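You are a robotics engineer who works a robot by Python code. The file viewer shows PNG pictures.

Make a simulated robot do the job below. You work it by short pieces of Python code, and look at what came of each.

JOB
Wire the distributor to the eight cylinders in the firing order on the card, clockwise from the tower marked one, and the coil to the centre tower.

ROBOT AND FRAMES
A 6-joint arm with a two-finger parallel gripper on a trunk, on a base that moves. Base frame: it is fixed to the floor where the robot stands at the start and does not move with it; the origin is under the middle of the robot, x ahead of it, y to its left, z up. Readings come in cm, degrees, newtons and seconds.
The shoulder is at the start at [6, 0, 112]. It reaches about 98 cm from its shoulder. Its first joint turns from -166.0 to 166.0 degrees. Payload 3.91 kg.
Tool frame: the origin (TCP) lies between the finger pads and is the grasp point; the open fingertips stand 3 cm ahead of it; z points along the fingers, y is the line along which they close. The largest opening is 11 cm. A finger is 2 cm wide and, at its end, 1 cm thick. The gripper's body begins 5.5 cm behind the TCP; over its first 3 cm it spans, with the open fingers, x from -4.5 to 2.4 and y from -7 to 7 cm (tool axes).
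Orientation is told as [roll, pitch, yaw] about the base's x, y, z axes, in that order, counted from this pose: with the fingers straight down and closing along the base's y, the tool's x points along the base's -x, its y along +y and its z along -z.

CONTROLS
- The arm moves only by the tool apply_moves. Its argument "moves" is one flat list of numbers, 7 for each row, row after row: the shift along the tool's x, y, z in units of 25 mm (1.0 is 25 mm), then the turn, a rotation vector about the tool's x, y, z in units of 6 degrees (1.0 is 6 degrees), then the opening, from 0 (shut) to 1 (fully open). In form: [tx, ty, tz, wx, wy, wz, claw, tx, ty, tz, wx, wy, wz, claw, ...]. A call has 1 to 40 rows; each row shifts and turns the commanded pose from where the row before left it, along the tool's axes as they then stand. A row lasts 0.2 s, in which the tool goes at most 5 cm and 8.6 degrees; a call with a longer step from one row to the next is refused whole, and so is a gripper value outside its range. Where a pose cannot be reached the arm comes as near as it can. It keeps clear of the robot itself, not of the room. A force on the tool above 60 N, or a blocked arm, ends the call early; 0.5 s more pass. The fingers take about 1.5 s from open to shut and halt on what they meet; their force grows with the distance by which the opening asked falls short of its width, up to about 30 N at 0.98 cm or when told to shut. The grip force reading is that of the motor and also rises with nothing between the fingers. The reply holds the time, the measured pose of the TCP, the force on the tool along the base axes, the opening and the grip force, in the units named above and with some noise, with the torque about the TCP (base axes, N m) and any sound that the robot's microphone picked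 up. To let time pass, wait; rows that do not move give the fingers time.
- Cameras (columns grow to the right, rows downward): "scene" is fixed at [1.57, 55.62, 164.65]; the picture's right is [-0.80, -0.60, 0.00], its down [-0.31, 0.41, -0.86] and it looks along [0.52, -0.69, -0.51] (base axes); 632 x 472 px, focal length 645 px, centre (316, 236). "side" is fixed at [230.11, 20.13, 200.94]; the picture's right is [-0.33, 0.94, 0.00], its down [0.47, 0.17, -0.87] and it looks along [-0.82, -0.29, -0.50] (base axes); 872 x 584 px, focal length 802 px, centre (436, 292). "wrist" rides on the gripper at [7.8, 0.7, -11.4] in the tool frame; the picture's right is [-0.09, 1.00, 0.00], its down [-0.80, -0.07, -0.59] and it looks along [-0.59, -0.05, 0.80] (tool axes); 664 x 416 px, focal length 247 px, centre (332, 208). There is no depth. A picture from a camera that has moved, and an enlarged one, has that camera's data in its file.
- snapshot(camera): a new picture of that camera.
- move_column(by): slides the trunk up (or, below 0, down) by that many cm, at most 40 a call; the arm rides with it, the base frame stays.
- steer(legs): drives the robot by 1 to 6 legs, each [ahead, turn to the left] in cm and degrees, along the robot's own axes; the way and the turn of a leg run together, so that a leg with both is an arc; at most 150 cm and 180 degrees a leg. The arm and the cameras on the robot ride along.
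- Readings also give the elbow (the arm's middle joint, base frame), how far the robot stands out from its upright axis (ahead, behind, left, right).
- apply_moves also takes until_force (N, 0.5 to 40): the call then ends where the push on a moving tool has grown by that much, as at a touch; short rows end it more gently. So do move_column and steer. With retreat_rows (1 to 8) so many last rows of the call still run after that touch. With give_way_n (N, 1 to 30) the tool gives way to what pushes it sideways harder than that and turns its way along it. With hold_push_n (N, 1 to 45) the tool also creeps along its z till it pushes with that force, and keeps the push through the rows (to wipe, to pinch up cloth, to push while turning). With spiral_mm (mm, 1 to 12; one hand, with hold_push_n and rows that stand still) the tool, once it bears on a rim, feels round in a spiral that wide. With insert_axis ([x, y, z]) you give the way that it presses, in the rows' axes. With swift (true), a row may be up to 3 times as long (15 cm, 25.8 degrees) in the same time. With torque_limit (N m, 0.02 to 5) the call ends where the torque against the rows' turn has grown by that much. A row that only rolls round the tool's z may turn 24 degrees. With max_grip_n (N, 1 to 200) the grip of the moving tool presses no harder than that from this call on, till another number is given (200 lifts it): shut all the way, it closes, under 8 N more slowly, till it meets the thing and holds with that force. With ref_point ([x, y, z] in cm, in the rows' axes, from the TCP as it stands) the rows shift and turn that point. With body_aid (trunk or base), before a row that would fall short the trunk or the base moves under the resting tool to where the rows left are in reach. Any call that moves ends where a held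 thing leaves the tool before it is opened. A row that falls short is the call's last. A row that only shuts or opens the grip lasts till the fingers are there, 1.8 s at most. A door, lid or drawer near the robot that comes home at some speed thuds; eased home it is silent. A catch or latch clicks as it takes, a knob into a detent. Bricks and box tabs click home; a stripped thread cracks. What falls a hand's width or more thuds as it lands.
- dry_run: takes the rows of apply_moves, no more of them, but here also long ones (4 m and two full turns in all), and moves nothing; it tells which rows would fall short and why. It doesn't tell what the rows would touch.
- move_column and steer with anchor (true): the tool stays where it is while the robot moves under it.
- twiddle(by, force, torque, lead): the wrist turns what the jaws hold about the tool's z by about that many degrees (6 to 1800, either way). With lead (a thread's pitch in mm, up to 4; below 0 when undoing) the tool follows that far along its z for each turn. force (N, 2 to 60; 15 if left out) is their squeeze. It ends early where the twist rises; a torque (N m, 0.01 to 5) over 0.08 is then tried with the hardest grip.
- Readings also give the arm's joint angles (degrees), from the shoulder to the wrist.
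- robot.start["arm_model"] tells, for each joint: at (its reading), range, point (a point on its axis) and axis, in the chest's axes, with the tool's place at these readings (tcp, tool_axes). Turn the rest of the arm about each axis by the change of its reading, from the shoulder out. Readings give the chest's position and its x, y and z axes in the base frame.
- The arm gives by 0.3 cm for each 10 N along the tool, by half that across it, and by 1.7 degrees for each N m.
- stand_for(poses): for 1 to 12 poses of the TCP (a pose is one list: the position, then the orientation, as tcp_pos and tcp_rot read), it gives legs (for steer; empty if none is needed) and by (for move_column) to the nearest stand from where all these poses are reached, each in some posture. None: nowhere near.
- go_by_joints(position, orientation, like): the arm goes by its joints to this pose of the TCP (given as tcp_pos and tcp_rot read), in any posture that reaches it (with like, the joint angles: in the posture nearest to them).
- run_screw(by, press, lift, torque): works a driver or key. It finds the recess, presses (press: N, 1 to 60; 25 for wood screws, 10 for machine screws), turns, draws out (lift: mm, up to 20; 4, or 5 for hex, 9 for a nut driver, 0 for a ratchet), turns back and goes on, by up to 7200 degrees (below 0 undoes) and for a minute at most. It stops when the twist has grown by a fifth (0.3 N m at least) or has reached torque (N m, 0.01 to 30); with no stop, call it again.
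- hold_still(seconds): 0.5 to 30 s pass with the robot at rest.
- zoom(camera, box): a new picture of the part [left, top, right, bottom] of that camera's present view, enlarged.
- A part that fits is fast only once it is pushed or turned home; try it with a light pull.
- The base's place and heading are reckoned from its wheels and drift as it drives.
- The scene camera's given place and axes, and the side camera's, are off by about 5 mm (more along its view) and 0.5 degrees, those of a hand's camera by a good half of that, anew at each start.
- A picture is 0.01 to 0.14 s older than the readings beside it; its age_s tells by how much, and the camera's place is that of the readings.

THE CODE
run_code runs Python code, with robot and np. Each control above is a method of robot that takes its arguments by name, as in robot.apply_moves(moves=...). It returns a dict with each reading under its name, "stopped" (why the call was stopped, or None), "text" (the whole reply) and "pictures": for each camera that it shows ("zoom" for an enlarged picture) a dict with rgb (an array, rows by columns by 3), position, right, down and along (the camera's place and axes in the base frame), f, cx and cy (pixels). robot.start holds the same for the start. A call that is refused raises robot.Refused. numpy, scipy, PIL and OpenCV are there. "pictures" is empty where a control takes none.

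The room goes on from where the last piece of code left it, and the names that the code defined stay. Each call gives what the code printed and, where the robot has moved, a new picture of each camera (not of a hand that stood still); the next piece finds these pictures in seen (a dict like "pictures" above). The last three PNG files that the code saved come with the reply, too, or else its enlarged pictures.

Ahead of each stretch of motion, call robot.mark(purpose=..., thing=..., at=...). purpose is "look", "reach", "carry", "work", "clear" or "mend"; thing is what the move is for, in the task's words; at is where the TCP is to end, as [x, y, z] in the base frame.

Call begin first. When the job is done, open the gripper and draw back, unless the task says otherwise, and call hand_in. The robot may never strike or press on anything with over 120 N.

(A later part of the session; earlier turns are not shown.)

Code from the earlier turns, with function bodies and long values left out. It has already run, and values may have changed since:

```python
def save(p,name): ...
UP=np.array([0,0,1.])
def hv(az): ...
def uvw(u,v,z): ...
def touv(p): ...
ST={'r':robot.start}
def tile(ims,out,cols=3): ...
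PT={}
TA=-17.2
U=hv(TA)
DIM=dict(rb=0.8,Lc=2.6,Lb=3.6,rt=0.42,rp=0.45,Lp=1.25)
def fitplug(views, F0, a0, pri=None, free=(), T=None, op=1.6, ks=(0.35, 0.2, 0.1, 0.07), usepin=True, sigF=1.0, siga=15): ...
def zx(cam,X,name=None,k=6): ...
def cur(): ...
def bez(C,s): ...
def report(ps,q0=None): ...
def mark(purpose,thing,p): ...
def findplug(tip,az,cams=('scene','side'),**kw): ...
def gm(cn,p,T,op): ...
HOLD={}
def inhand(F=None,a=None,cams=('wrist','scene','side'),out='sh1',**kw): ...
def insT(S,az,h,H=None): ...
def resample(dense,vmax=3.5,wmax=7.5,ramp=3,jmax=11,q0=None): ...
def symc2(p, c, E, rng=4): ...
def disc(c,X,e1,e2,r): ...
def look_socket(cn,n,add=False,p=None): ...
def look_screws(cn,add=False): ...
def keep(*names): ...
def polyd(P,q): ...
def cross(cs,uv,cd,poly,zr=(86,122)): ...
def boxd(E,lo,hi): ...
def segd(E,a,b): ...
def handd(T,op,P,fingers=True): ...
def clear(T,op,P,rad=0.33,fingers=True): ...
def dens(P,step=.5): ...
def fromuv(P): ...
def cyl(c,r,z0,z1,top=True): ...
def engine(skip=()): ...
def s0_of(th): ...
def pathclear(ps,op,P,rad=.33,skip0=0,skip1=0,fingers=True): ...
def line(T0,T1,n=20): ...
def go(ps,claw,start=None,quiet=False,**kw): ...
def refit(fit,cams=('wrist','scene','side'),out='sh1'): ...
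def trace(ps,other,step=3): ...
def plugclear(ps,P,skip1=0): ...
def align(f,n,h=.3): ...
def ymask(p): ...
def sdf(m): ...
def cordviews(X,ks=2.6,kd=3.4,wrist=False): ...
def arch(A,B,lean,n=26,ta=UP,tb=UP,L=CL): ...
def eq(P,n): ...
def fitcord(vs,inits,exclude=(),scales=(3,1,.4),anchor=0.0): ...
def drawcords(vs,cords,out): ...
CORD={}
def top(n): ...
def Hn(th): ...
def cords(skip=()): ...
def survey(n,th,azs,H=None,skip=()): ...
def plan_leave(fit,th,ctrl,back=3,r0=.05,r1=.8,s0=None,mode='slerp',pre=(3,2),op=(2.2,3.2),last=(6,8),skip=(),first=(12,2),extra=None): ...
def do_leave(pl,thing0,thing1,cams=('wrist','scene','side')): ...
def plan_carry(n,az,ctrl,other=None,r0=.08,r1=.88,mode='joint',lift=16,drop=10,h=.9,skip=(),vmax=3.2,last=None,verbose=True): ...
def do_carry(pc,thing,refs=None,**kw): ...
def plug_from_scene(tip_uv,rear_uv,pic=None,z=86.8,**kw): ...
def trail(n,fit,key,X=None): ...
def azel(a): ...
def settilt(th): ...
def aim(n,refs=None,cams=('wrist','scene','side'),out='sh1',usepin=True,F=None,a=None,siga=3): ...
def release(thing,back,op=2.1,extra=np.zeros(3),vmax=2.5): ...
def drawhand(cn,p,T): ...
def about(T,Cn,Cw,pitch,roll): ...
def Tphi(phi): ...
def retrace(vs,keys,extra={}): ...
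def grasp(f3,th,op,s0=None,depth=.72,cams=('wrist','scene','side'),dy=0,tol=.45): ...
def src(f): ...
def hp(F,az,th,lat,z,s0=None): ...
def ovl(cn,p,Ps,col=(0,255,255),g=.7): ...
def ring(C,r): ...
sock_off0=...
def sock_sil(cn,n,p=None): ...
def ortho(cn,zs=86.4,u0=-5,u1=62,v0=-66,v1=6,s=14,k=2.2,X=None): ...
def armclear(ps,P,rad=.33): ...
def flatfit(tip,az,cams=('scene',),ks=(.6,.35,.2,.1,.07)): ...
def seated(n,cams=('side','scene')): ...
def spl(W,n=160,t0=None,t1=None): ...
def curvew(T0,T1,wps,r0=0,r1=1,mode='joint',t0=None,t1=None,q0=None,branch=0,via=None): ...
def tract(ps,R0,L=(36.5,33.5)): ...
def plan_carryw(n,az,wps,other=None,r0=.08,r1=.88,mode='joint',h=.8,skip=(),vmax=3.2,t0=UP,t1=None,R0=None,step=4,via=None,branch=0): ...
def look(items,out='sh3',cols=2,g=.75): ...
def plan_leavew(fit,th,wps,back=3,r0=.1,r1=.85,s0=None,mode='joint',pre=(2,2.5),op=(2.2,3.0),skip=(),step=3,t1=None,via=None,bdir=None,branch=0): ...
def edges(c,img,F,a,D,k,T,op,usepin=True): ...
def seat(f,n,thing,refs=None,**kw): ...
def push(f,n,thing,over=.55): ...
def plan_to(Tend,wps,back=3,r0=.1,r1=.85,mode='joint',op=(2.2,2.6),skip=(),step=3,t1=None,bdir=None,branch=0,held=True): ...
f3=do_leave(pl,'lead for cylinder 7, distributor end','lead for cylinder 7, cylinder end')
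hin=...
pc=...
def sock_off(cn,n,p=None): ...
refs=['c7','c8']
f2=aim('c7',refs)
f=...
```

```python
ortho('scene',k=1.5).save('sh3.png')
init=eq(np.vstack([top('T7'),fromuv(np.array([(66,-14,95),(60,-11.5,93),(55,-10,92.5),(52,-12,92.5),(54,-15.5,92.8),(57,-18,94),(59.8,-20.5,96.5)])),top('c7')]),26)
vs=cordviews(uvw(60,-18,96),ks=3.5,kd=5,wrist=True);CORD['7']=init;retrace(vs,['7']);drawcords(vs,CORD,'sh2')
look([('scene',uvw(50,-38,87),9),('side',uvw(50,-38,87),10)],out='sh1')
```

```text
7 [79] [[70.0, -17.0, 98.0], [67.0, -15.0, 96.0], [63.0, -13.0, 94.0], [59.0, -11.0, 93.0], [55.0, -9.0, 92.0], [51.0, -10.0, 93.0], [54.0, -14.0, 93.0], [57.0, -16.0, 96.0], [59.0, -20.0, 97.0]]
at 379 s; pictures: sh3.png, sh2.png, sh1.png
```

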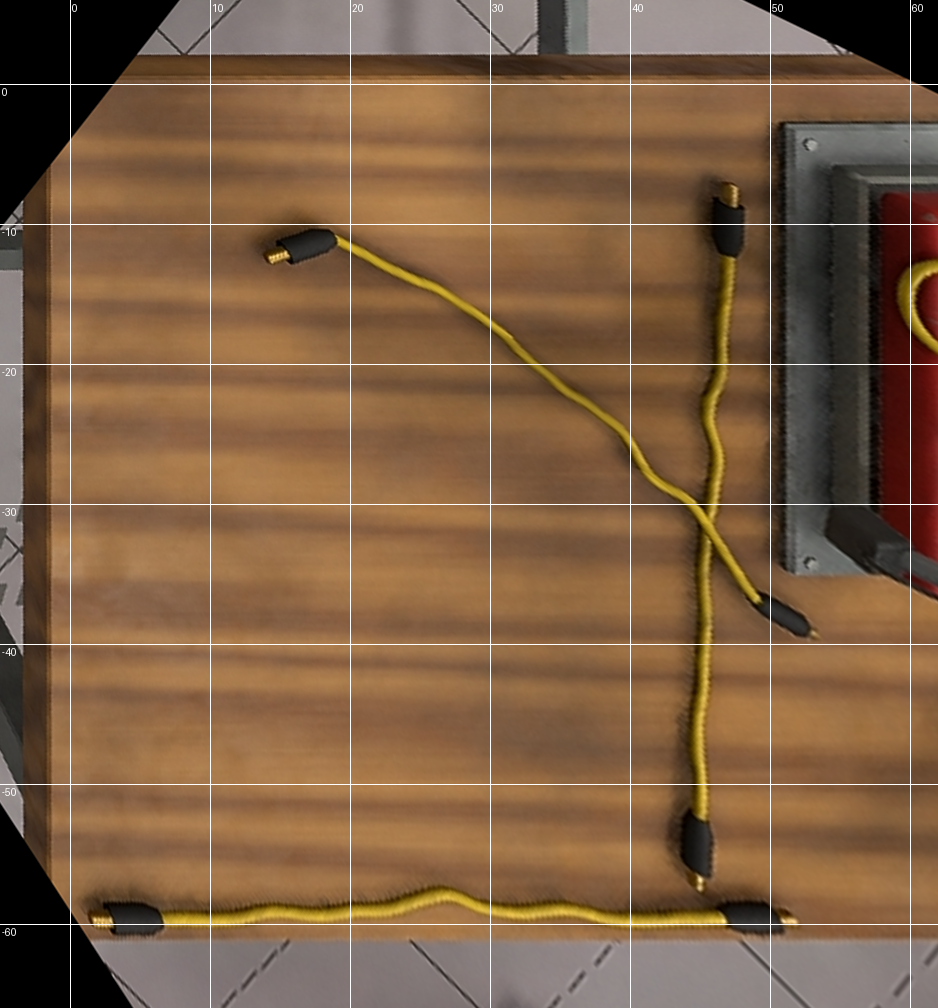

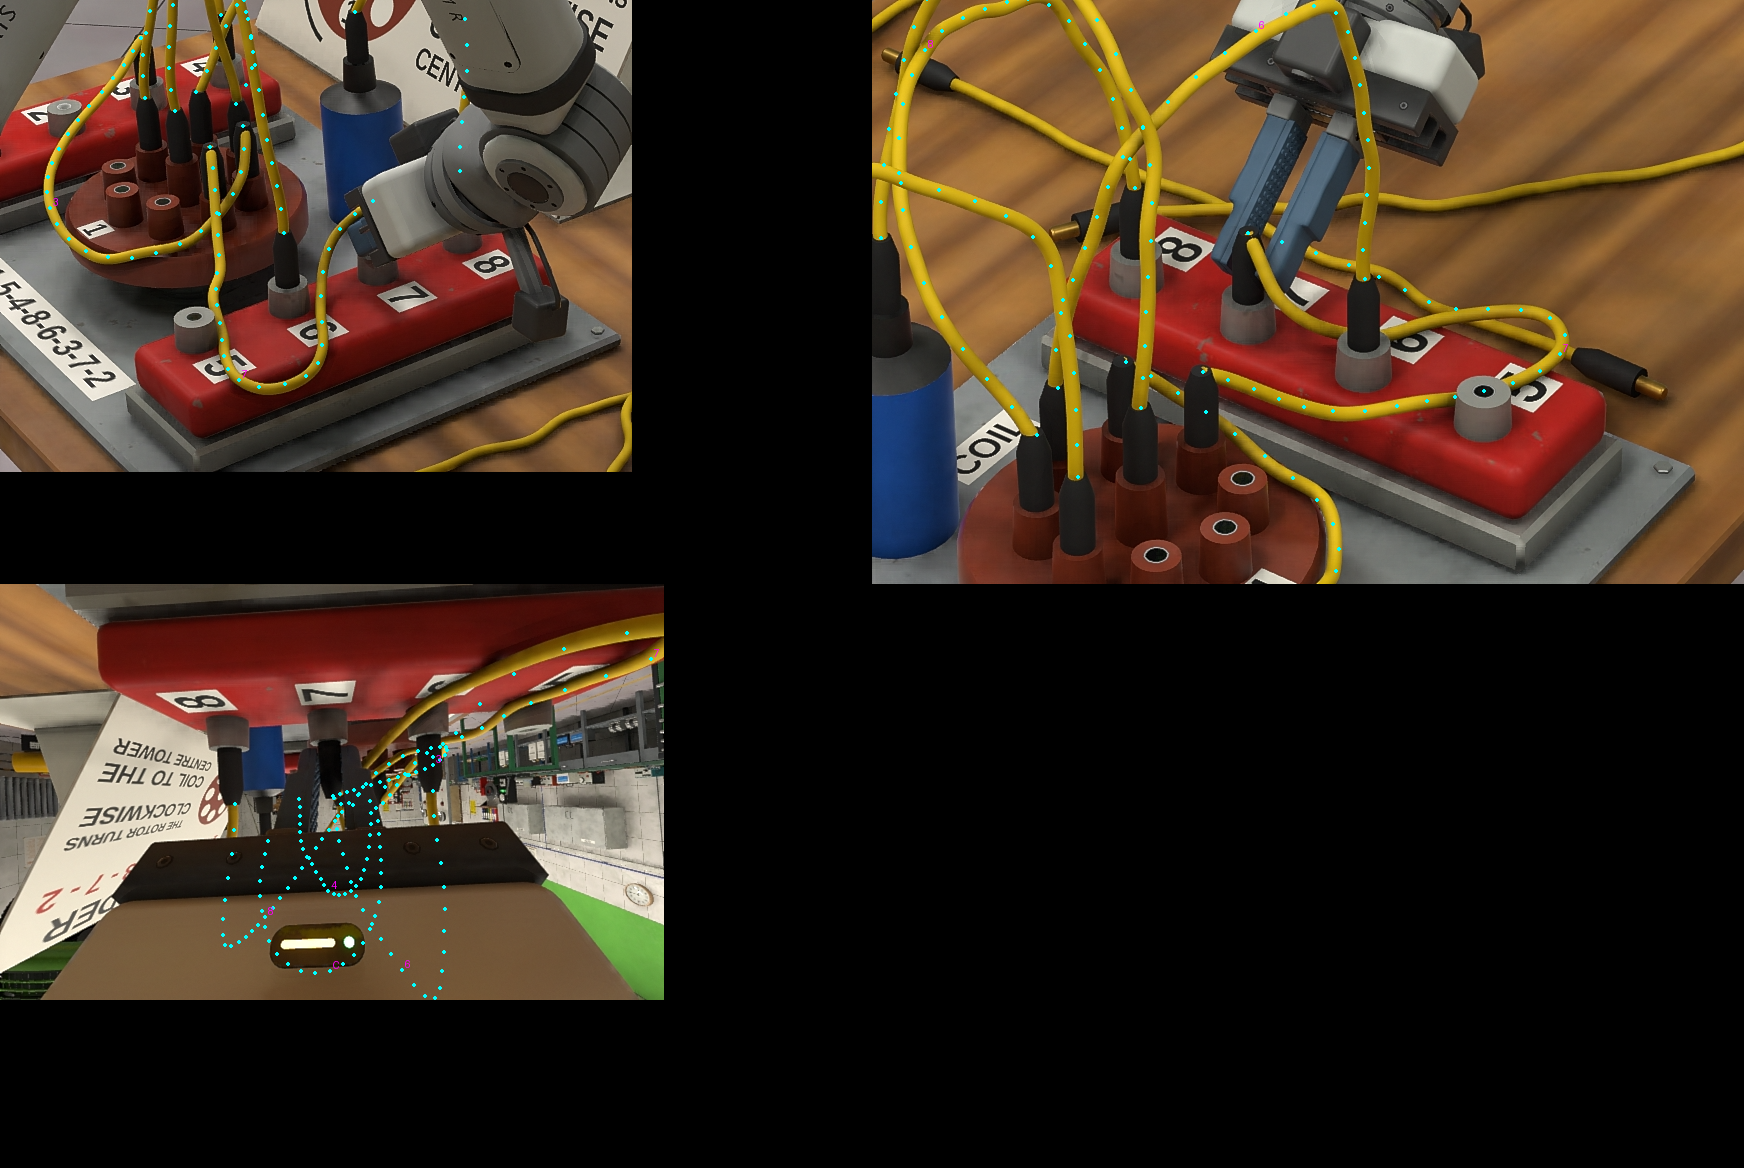

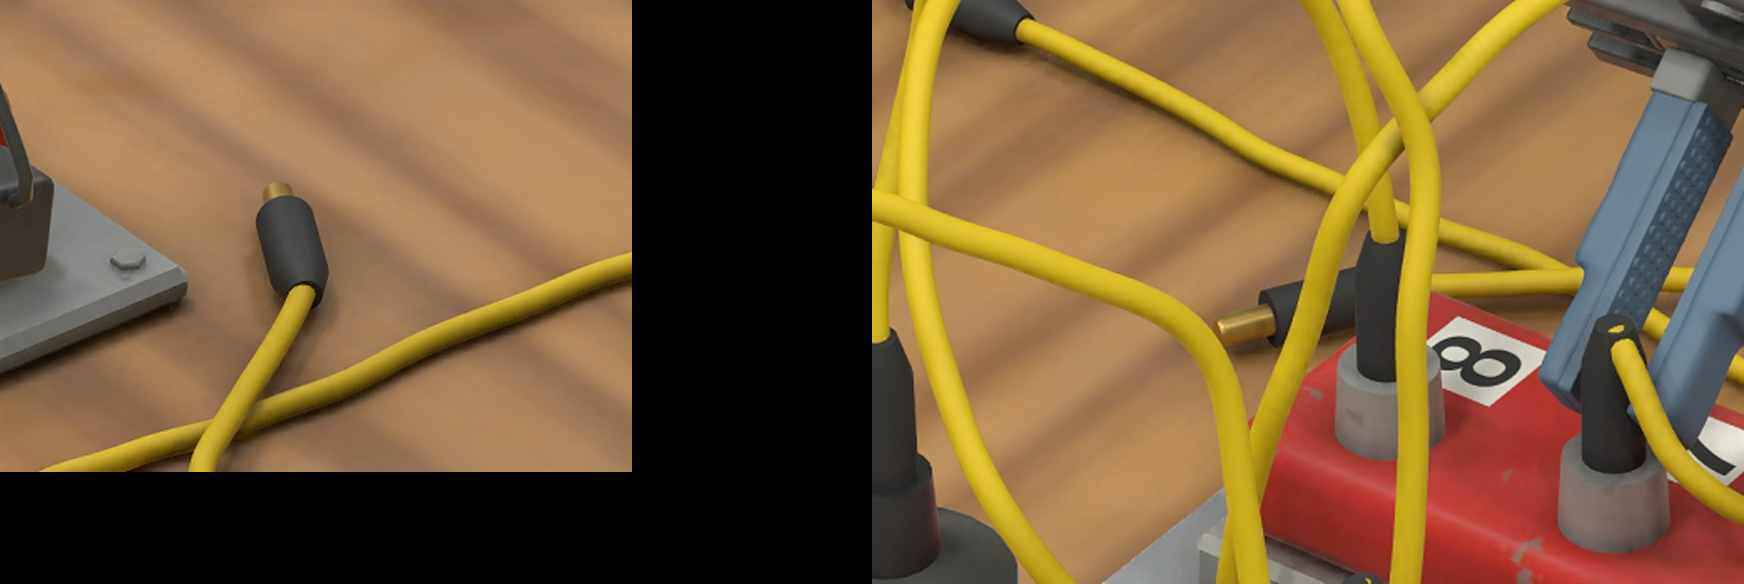

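```python
fH=flatfit(uvw(52.8,-39,86.8),-33,cams=('scene','side'))
for th in (45,50): survey('T2',th,[-70,-85,-100,-115])
pl=plan_leavew(fH,50,[uvw(47,-27,104),uvw(45,-33,100)],back=6,r0=.0,r1=.85,mode='joint',op=(2.2,2.4),step=2)
```

```text
F [ 75.47 -45.02  86.83] [-47.5   0.1] sd [0.01 0.02 0.02 0.33 0.53] [84, 34]
uv [ 51.37 -38.09  86.83] -30.30000000000001
T2 45 -70 eng (0.6, 'fing') noF (6.8, 'body') cord (1.2, 'fing') [ -54.   28.  131. -127.   30.  157.]
T2 45 -85 eng (0.3, 'fing') noF (7.8, 'body') cord (1.4, 'fing') [ -59.   31.  126. -100.   36.  146.]
T2 45 -100 eng (0.5, 'fing') noF (7.2, 'body') cord (1.8, 'fing') [-61.  34. 119. -79.  43. 140.]
T2 45 -115 eng (0.7, 'fing') noF (5.8, 'body') cord (2.0, 'fing') [-62.  37. 111. -64.  52. 138.]
T2 50 -70 eng (0.6, 'fing') noF (7.3, 'body') cord (1.3, 'fing') [ -53.   27.  129. -118.   24.  147.]
T2 50 -85 eng (0.3, 'fing') noF (7.6, 'body') cord (1.5, 'fing') [-57.  30. 125. -92.  31. 137.]
T2 50 -100 eng (0.5, 'fing') noF (6.9, 'body') cord (1.9, 'fing') [-60.  32. 118. -73.  39. 133.]
T2 50 -115 eng (0.6, 'fing') noF (5.7, 'body') cord (2.1, 'fing') [-61.  36. 111. -59.  48. 133.]
rows 33 margin 25.3 min|q5| 41.8 max dq [3. 2. 1. 3. 2. 7.] end [  1.  47. 106.  94.  42.  37.]
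cords ((3.8, 'fing'), 2) engine ((3.8, 'fing'), 2) arm (15.9, 0) (16.7, 0) end cords (10.3, 'body') end eng (5.7, 'fing')
[ 56. -22.  97.] cam [ 41. -22.  98.] tool 3 -38 [  -7.   38.  115.   74.   55. -147.] (0.1, 'fing') (0.3, 'fing')
[ 52. -22. 100.] cam [ 38. -22. 101.] tool 3 -38 [  -2.   35.  115.   68.   58. -144.] (3.8, 'fing') (3.8, 'fing')
[ 51. -23. 102.] cam [ 36. -20. 103.] tool 0 -38 [   0.   33.  116.   67.   58. -129.] (6.2, 'fing') (5.9, 'fing')
[ 50. -24. 103.] cam [ 35. -19. 105.] tool -2 -38 [   2.   32.  115.   68.   58. -114.] (7.7, 'fing') (7.2, 'fing')
[ 49. -25. 103.] cam [ 36. -18. 106.] tool -5 -38 [   3.   31.  114.   68.   58. -100.] (8.7, 'fing') (8.4, 'fing')
[ 48. -26. 104.] cam [ 36. -17. 108.] tool -7 -38 [  3.  31. 114.  69.  57. -85.] (8.7, 'fing') (9.3, 'fing')
[ 47. -27. 104.] cam [ 37. -17. 109.] tool -10 -38 [  4.  32. 113.  69.  57. -71.] (8.9, 'fing') (9.9, 'fing')
[ 46. -28. 104.] cam [ 38. -17. 111.] tool -12 -38 [  5.  32. 112.  70.  55. -58.] (9.5, 'fing') (10.2, 'fing')
[ 46. -29. 104.] cam [ 39. -18. 112.] tool -14 -38 [  5.  33. 111.  72.  54. -44.] (9.8, 'fing') (10.5, 'fing')
[ 46. -30. 103.] cam [ 40. -20. 113.] tool -17 -39 [  5.  34. 111.  73.  53. -31.] (10.3, 'fing') (10.8, 'fing')
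[ 45. -31. 102.] cam [ 41. -22. 113.] tool -19 -39 [  5.  35. 110.  75.  51. -18.] (11.1, 'fing') (10.5, 'fing')
[ 45. -32. 101.] cam [ 42. -24. 114.] tool -22 -39 [  5.  36. 110.  77.  50.  -5.] (11.9, 'fing') (10.0, 'fing')
[ 45. -33. 100.] cam [ 42. -26. 114.] tool -24 -39 [  5.  37. 109.  79.  48.   8.] (11.7, 'fing') (9.3, 'fing')
[ 45. -34.  99.] cam [ 42. -29. 113.] tool -26 -40 [  4.  39. 109.  82.  46.  20.] (11.5, 'fing') (8.4, 'fing')
[ 46. -34.  98.] cam [ 43. -32. 112.] tool -28 -40 [  3.  41. 108.  86.  44.  32.] (11.3, 'fing') (7.4, 'fing')
[ 47. -35.  95.] cam [ 43. -34. 110.] tool -30 -40 [  2.  44. 107.  90.  42.  40.] (11.3, 'fing') (6.2, 'fing')
[ 47. -36.  93.] cam [ 43. -34. 107.] tool -30 -40 [  1.  47. 106.  94.  42.  37.] (11.0, 'body') (5.6, 'fing')
[ 47. -36.  93.] cam [ 43. -34. 107.] tool -30 -40 [  1.  47. 106.  94.  42.  37.] (11.0, 'body') (5.6, 'fing')
at 379 s; pictures: sh1.png
```

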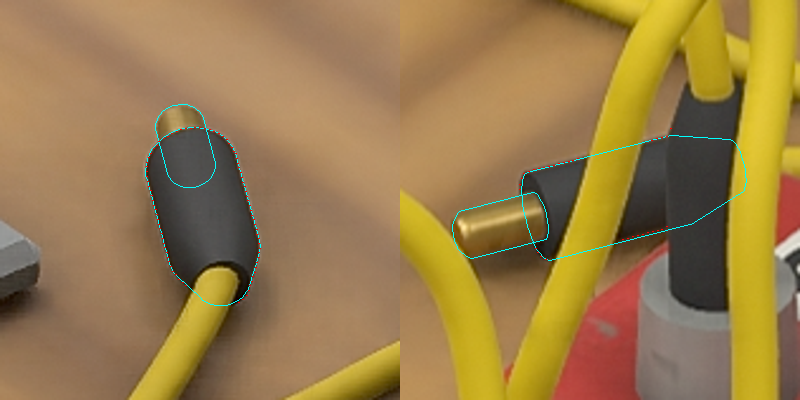

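```python
f3=do_leave(pl,'lead for cylinder 7, cylinder end','lead for cylinder 2, distributor end')
ims=[]
for n in ('c7','T7','c3','T3'): ims+=seated(n,('side',))
tile(ims,'sh3',4)
```

```text
t 379.6 stop None err [ 0.02 -0.06 -0.15] [ 0.07 -0.25  0.12] F [-2.1, -0.9, 0.3] Tq [0.01, 0.04, 0.04] open 2.15 0.0 None
t 386.7 stop None err [0.3  0.08 0.08] [ 0.16 -0.3   0.19] F [-0.1, 0.5, 0.3] Tq [-0.01, -0.05, 0.02] open 2.37 0.0 None
moved [0.23 0.01 0.16] F [ 75.7  -45.01  86.98] [-47.6   0.1] [112, 28, 36] [0.01 0.01 0.02 0.19 0.73]
c7 [ 0.   -0.01 -0.01] [1.7 0.7] [96]
T7 [ 0.   -0.09 -0.05] [1.5 0. ] [81]
c3 [ 0.01 -0.02 -0.04] [1.  1.3] [98]
T3 [ 0.   -0.09 -0.07] [1.5 1.4] [59]
at 387 s; pictures: scene, wrist, side, sh1.png, wz.png, sh3.png
```

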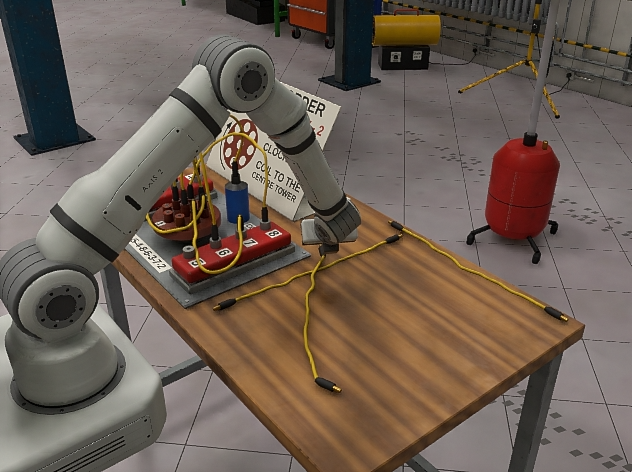

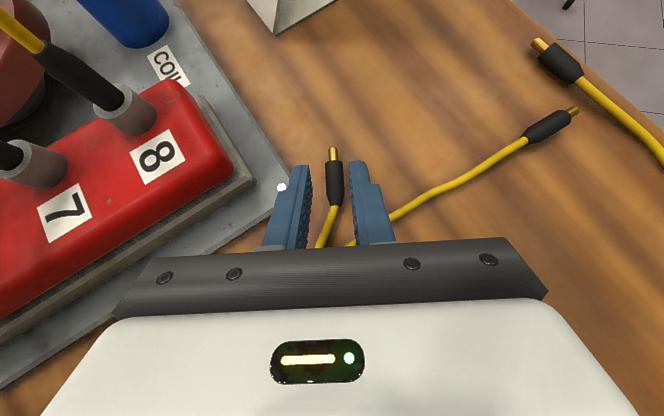

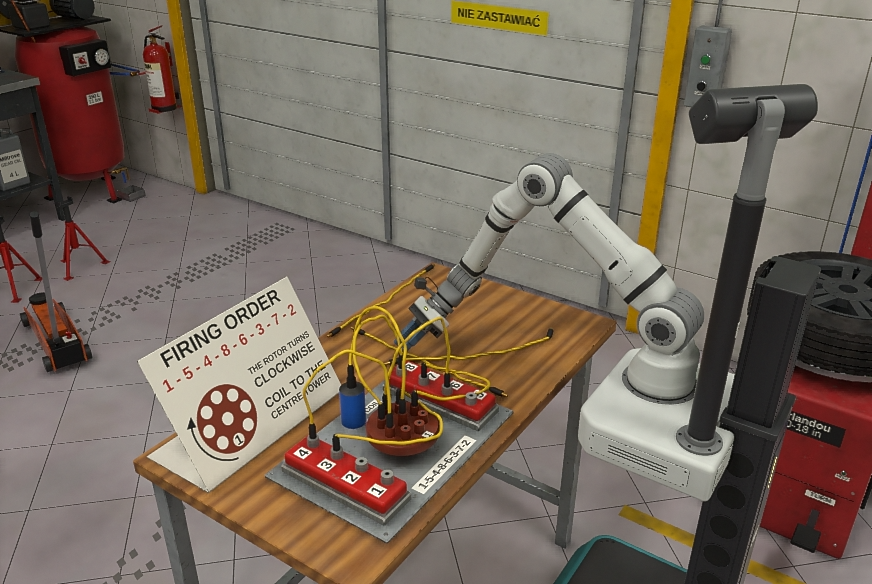

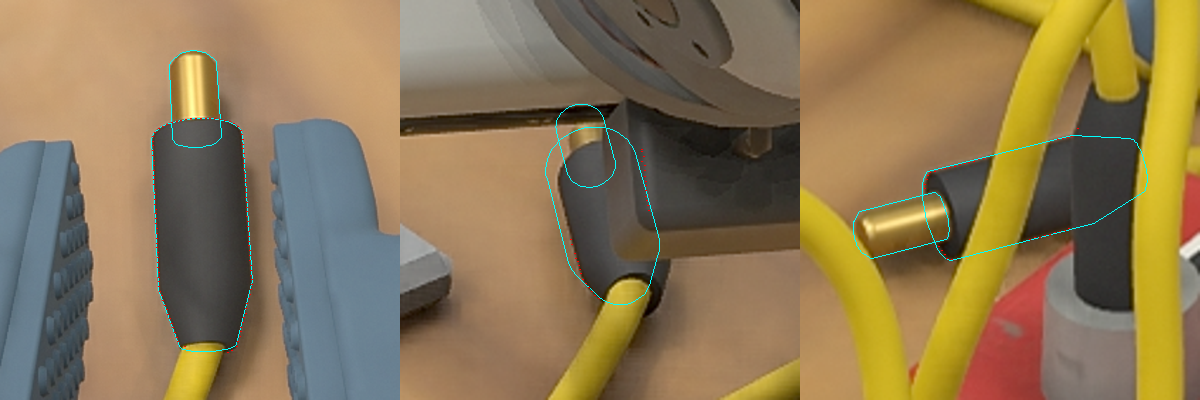

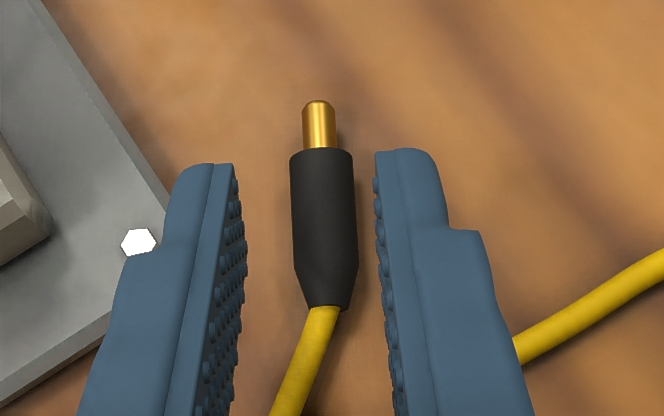

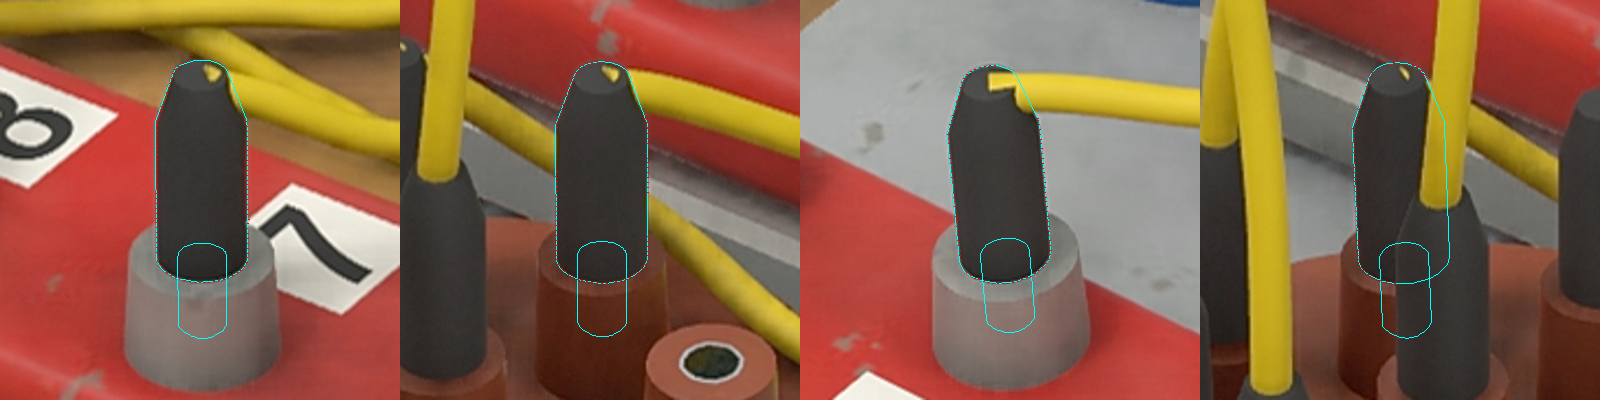

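```python
def wfit(fit,z=86.8):
    T=cur();vs=[('wrist',zx('wrist',fit['F']-fit['a'],k=3.5))]
    f=fitplug(vs,fit['F'],fit['a'],T=T,op=ST['r']['opening'],usepin=False,ks=(.3,.15,.07),pri=lambda F,a:[a[2]/.005,(F[2]-z)/.01]);print('wfit',f['F']-fit['F'],azel(f['a']),f['n']);return f
f3=wfit(f3,86.85)
f=grasp(f3,50,2.4,depth=.7,cams=('wrist','side'))
if f is not None:
    settilt(50); print(HOLD)
    Th=insT(PT['T2'],TA-72,DIM['Lp']+.8);hin=hv(TA-72);print(touv(Th[0]))
    for mode in ('joint','slerp'):
        pc=plan_carryw('T2',-72,[uvw(46,-32,99),uvw(46,-16,105),uvw(56,-5,105),Th[0]-hin*6+UP*1.2],r0=.12,r1=.93,mode=mode,t1=hin*.9-UP*.25,R0=uvw(19,-11,86.8),step=3)
```

```text
wfit [ 0.05 -0.04 -0.13] [-47.6   0. ] [115]
t 389.5 stop stopped in row 6: the force on the tool changed by as much as was asked; the commanded pose now lies on the row's line, as far along as the tool got err [-0.16  0.02 -0.1 ] [-0.1   0.11 -0.13] F [0.0, 0.0, 1.2] Tq [0.01, -0.04, 0.03] open 2.37 0.1 None
open 1.36 29.8 [-0.5, 1.0, 0.9]
in hand F [ 0.84 -0.09  3.56] tilt 38.1 yaw -1.3 sd [0.01 0.01 0.03 0.35 0.9 ] [77, 20]
moved [-0.07  0.07  0.23] [-46.4  11.9]
{'F': array([ 0.84, -0.  ,  3.56]), 'a': array([0.64, 0.  , 0.77])}
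[ 71.1  -11.93 100.41]
rows 31 margin 8.6 min|q5| 23.2 max dq [ 5.  4.  3. 11.  3.  7.] end [ -53.   25.  128. -107.   23.  137.]
cords ((1.3, 'fing'), 30) engine ((1.4, 'fing'), 30) plug-eng (1.9, 28) plug-cords (2.6, 30) arm (11.2, 30) (16.9, 0)
seated: eng (0.4, 'fing') cords (1.2, 'fing') [ -53.   28.  128. -114.   24.  145.]
[ 51. -38.  88.] pin -30,0 tool -31,-40 q [ -0.  51. 104.  98.  41.  33.] c (9.9, 'body') trail [ 21. -13.]
[ 50. -36.  95.] pin -30,0 tool -30,-40 q [  2.  41. 109.  90.  42.  41.] c (10.6, 'fing') trail [ 21. -13.]
[ 48. -29.  99.] pin -13,-10 tool -10,-50 q [  3.  33. 109.  58.  49.  58.] c (11.1, 'fing') trail [ 21. -13.]
[ 47. -22. 101.] pin 6,-22 tool 14,-62 q [ -1.  27. 111.  34.  55.  66.] c (12.0, 'fing') trail [ 21. -13.]
[ 47. -16. 102.] pin 24,-36 tool 46,-75 q [ -9.  20. 116.  15.  54.  71.] c (9.5, 'cam') trail [ 21. -13.]
[ 48. -11. 102.] pin 43,-50 tool 126,-83 q [-21.  14. 124.  -2.  49.  78.] c (6.5, 'body') trail [ 21. -13.]
[ 51.  -7. 102.] pin 61,-63 tool -149,-76 q [-36.   9. 131. -21.  43.  90.] c (5.0, 'body') trail [ 22. -12.]
[ 56.  -5. 101.] pin 79,-74 tool -116,-65 q [-50.   8. 137. -42.  37. 105.] c (7.9, 'fing') trail [ 28. -11.]
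[ 63.  -5. 100.] pin 97,-84 tool -92,-56 q [-60.  12. 138. -69.  32. 123.] c (9.1, 'fing') trail [ 35. -10.]
[70. -8. 98.] pin 110,-90 tool -73,-50 q [ -59.   20.  134. -102.   26.  138.] c (5.4, 'fing') trail [ 40. -10.]
[ 72. -13.  97.] pin 5,-90 tool -72,-50 q [ -53.   25.  128. -107.   23.  137.] c (1.3, 'fing') trail [ 41. -10.]
[ 72. -13.  97.] pin 5,-90 tool -72,-50 q [ -53.   25.  128. -107.   23.  137.] c (1.3, 'fing') trail [ 41. -10.]
rows 41 margin -94.0 min|q5| 0.7 max dq [ 6.  5.  4. 14.  5. 15.] end [ -53.   25.  128.  253.   23. -223.]
cords ((1.3, 'fing'), 40) engine ((1.4, 'fing'), 40) plug-eng (1.9, 38) plug-cords (2.6, 40) arm (11.2, 40) (16.9, 0)
seated: eng (0.4, 'fing') cords (1.2, 'fing') [ -53.   28.  128. -114.   24.  145.]
[ 51. -38.  88.] pin -30,0 tool -31,-40 q [ -0.  51. 104.  98.  41.  33.] c (9.9, 'body') trail [ 21. -13.]
[ 50. -36.  95.] pin -30,0 tool -30,-40 q [  2.  41. 110.  91.  42.  39.] c (10.5, 'fing') trail [ 21. -13.]
[ 48. -28. 100.] pin -17,-7 tool -30,-46 q [  3.  27. 121.  80.  39.  28.] c (11.6, 'fing') trail [ 21. -13.]
[ 48. -21. 102.] pin -4,-18 tool -32,-52 q [  1.  16. 132.  75.  33.  12.] c (11.2, 'fing') trail [ 21. -13.]
[ 49. -14. 102.] pin 7,-31 tool -38,-56 q [ -6.   7. 141.  75.  24.  -3.] c (9.7, 'fing') trail [ 21. -13.]
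[ 52.  -9. 102.] pin 16,-46 tool -48,-59 q [-20.   0. 148.  78.  11. -17.] c (7.9, 'fing') trail [ 21. -12.]
[ 55.  -7. 102.] pin 22,-55 tool -56,-59 q [-31.  -1. 150. 101.   2. -43.] c (7.2, 'fing') trail [ 25. -12.]
[ 55.  -7. 102.] pin 22,-56 tool -56,-58 q [-32.  -1. 150. 134.   1. -77.] c (7.2, 'fing') trail [ 25. -12.]
[ 56.  -7. 102.] pin 22,-56 tool -56,-58 q [ -33.   -1.  150.  170.    1. -112.] c (7.2, 'fing') trail [ 25. -12.]
[ 56.  -7. 102.] pin 22,-57 tool -57,-58 q [ -33.   -1.  150.  203.    1. -145.] c (7.2, 'fing') trail [ 26. -12.]
[ 56.  -6. 102.] pin 23,-58 tool -58,-58 q [ -35.   -1.  150.  234.    2. -177.] c (7.2, 'fing') trail [ 26. -12.]
[ 60.  -5. 101.] pin 29,-69 tool -64,-56 q [ -47.    3.  148.  255.   13. -202.] c (8.5, 'fing') trail [ 31. -11.]
[68. -6. 99.] pin 36,-85 tool -71,-52 q [ -59.   15.  139.  258.   24. -215.] c (7.5, 'fing') trail [ 38. -10.]
[ 71. -13.  97.] pin -109,-90 tool -72,-50 q [ -54.   24.  129.  254.   24. -223.] c (2.1, 'fing') trail [ 41. -10.]
[ 72. -13.  97.] pin -109,-90 tool -72,-50 q [ -53.   25.  128.  253.   23. -223.] c (1.3, 'fing') trail [ 41. -10.]
at 390 s; pictures: scene, wrist, side, sh1.png
```

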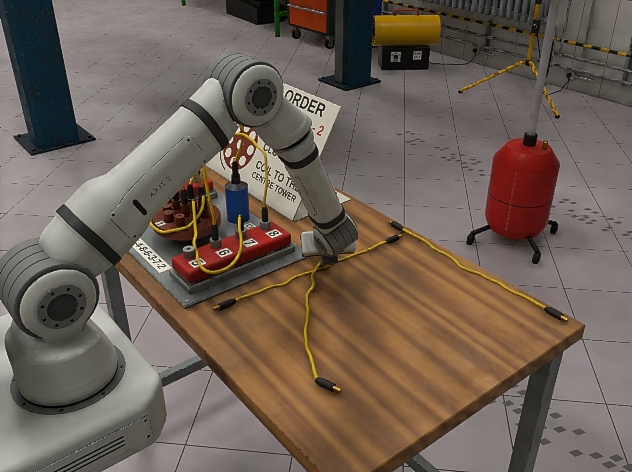

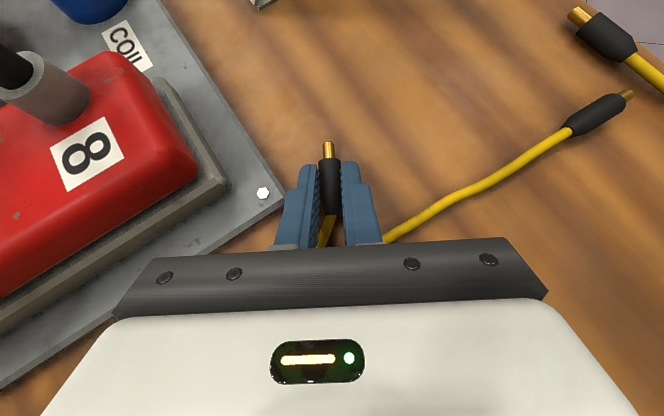

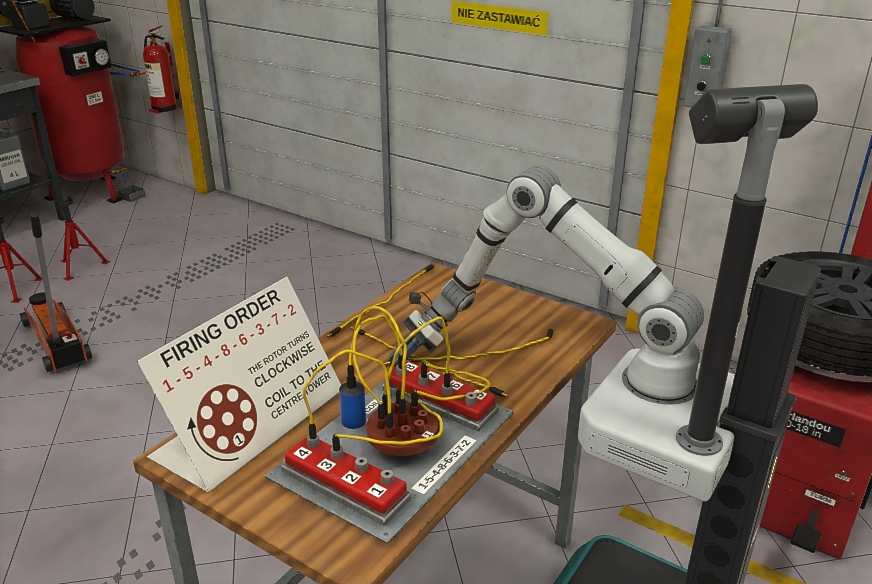

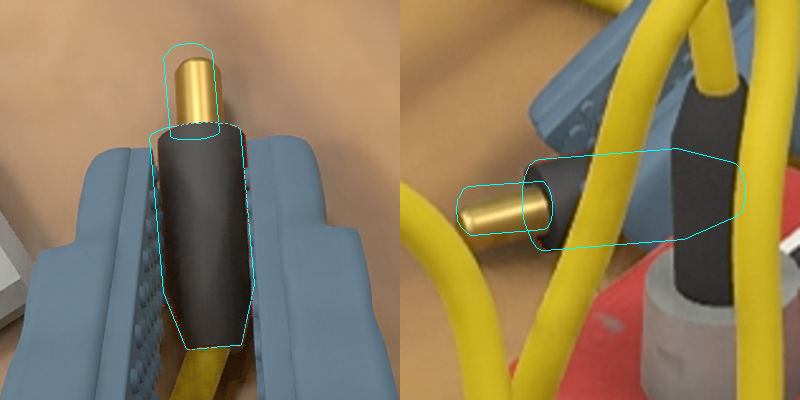

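```python
T=cur();H0_=dict(F=np.array([.5,0,3.85]),a=np.array([np.cos(np.radians(50)),0,np.sin(np.radians(50))]))
f=inhand(T[0]+T[1]@H0_['F'],T[1]@H0_['a'],cams=('wrist',),siga=1,ks=(.15,.1,.07),usepin=True);HOLD.update(F=f['Ft'],a=f['at']);settilt(50)
Th=insT(PT['T2'],TA-72,DIM['Lp']+.8)
pc=plan_carryw('T2',-72,[uvw(46,-32,99),uvw(46,-16,105),uvw(56,-5,105),Th[0]-hin*6+UP*1.2],r0=.12,r1=.93,mode='joint',t1=hin*.9-UP*.25,R0=uvw(19,-11,86.8),step=6)
```

```text
in hand F [ 0.48 -0.02  3.96] tilt 51.5 yaw -0.2 sd [0.02 0.02 0.05 0.13 0.88] [97]
rows 31 margin 8.2 min|q5| 23.5 max dq [ 5.  4.  3. 11.  3.  7.] end [ -54.   24.  129. -107.   23.  137.]
cords ((1.7, 'fing'), 30) engine ((1.8, 'fing'), 30) plug-eng (1.9, 28) plug-cords (2.6, 30) arm (11.2, 17) (16.9, 0)
seated: eng (0.7, 'fing') cords (1.4, 'fing') [ -54.   27.  129. -114.   25.  145.]
[ 52. -38.  87.] pin -30,0 tool -31,-40 q [ -0.  51. 104.  98.  41.  33.] c (9.9, 'body') trail [ 21. -13.]
[ 48. -29.  99.] pin -13,-10 tool -10,-50 q [  3.  33. 109.  58.  49.  58.] c (11.1, 'fing') trail [ 21. -13.]
[ 47. -16. 101.] pin 25,-36 tool 46,-74 q [ -9.  21. 116.  15.  54.  71.] c (9.5, 'cam') trail [ 21. -13.]
[ 51.  -8. 102.] pin 62,-63 tool -150,-76 q [-35.   9. 131. -21.  43.  90.] c (5.0, 'body') trail [ 22. -12.]
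[ 63.  -5. 100.] pin 98,-84 tool -92,-56 q [-60.  12. 139. -69.  32. 123.] c (9.3, 'fing') trail [ 34. -10.]
[ 72. -13.  97.] pin 5,-90 tool -72,-50 q [ -54.   24.  129. -107.   23.  137.] c (1.7, 'fing') trail [ 41. -10.]
[ 72. -13.  97.] pin 5,-90 tool -72,-50 q [ -54.   24.  129. -107.   23.  137.] c (1.7, 'fing') trail [ 41. -10.]
at 390 s; pictures: sh1.png
```

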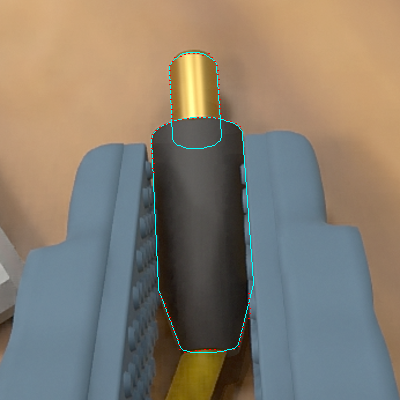

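```python
refs=['T2','T1','T5']
if pc['ok']: f=do_carry(pc,'lead for cylinder 2, distributor end',refs)
look([('scene',uvw(55,-14,95),3),('side',uvw(62,-14,98),4)])
```

```text
t 396.8 stop None err [ 0.04 -0.03 -0.17] [ 0.28 -0.01 -0.22] F [-0.5, -0.4, -0.2] Tq [0.0, 0.0, -0.01] open 1.36 30.7 None
refs [('T1', [0.06, -0.05]), ('T5', [0.04, -0.05])] shift [-0.06  0.04  0.07]
in hand [0.5  0.02 4.02] 51.2 tip-socket [ 0.   -0.02  0.64] lean [ 0.8 -0.9] [92, 31, 48] [0.01 0.01 0.01 0.28 0.16]
at 397 s; pictures: scene, wrist, side, sh1.png, sh3.png
```

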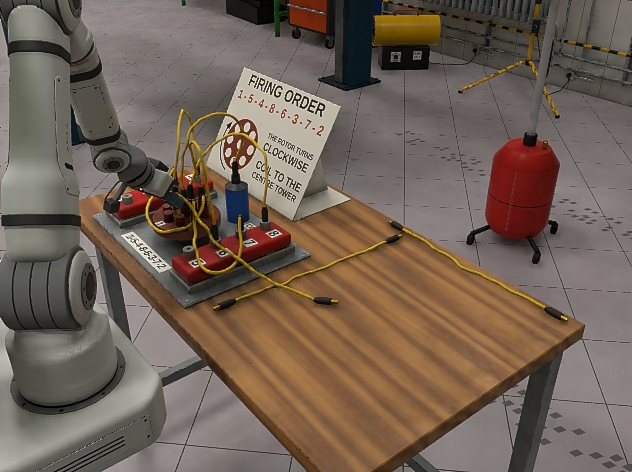

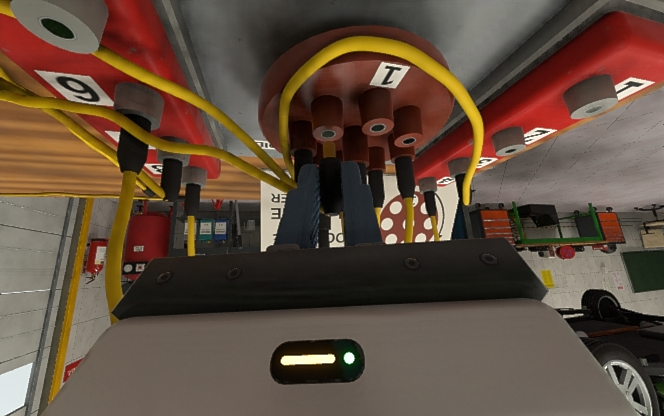

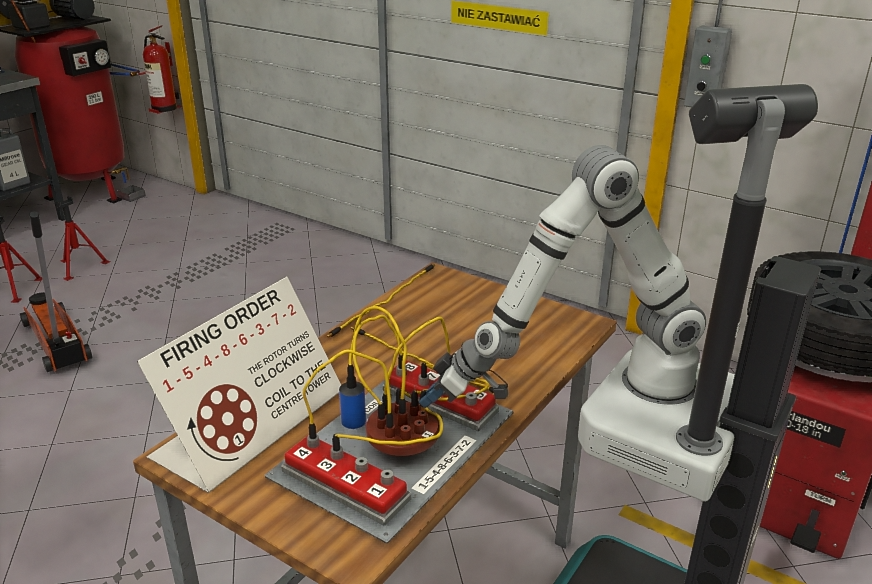

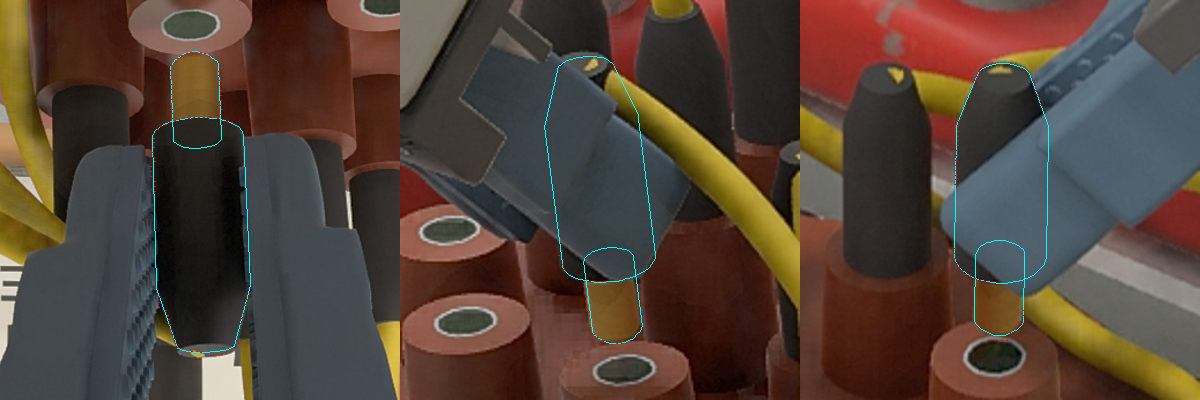

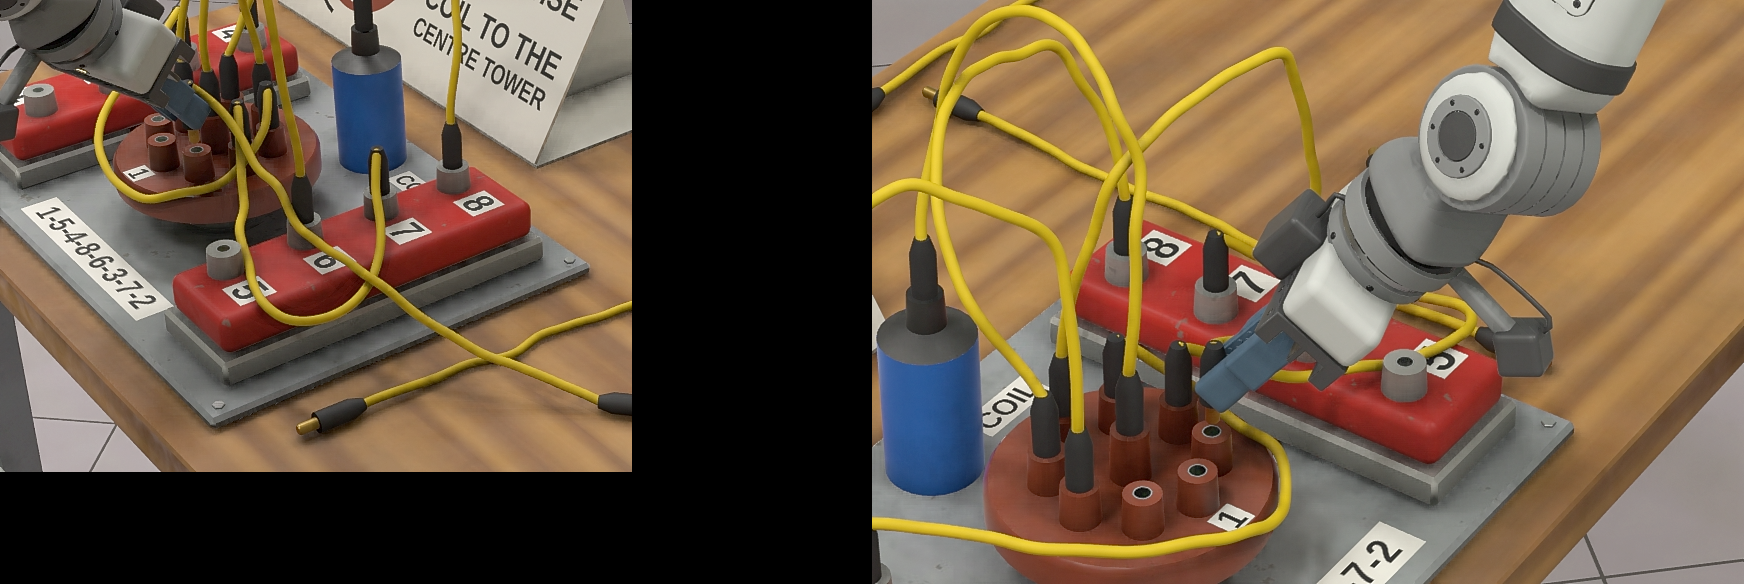

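```python
ok=push(f,'T2','lead for cylinder 2, distributor end',over=.6)
S_=robot.snapshot(camera='scene')['pictures']['scene'];save(zx('scene',uvw(35,-24,87),k=4),'sh3.png')
```

```text
t 398.3 stop None err [-0.17 -0.05  0.08] [-0.42  0.04 -0.05] F [0.5, -2.1, 1.8] Tq [-0.13, 0.01, -0.03] open 1.36 29.3 None
t 399.9 stop None err [-0.11 -0.02  0.69] [-1.09 -0.05  0.01] F [0.5, -2.3, 12.8] Tq [-0.36, 0.02, 0.0] open 1.36 30.1 snap
in hand F [0.65 0.03 4.06] tilt 50.1 yaw 1.3 sd [0.01 0.02 0.01 0.57 0.47] [53, 13, 41]
face [-0.05 -0.02 -0.07] [-32.8 -88.4] SNAP
at 400 s; pictures: scene, wrist, side, sh1.png, sh3.png
```

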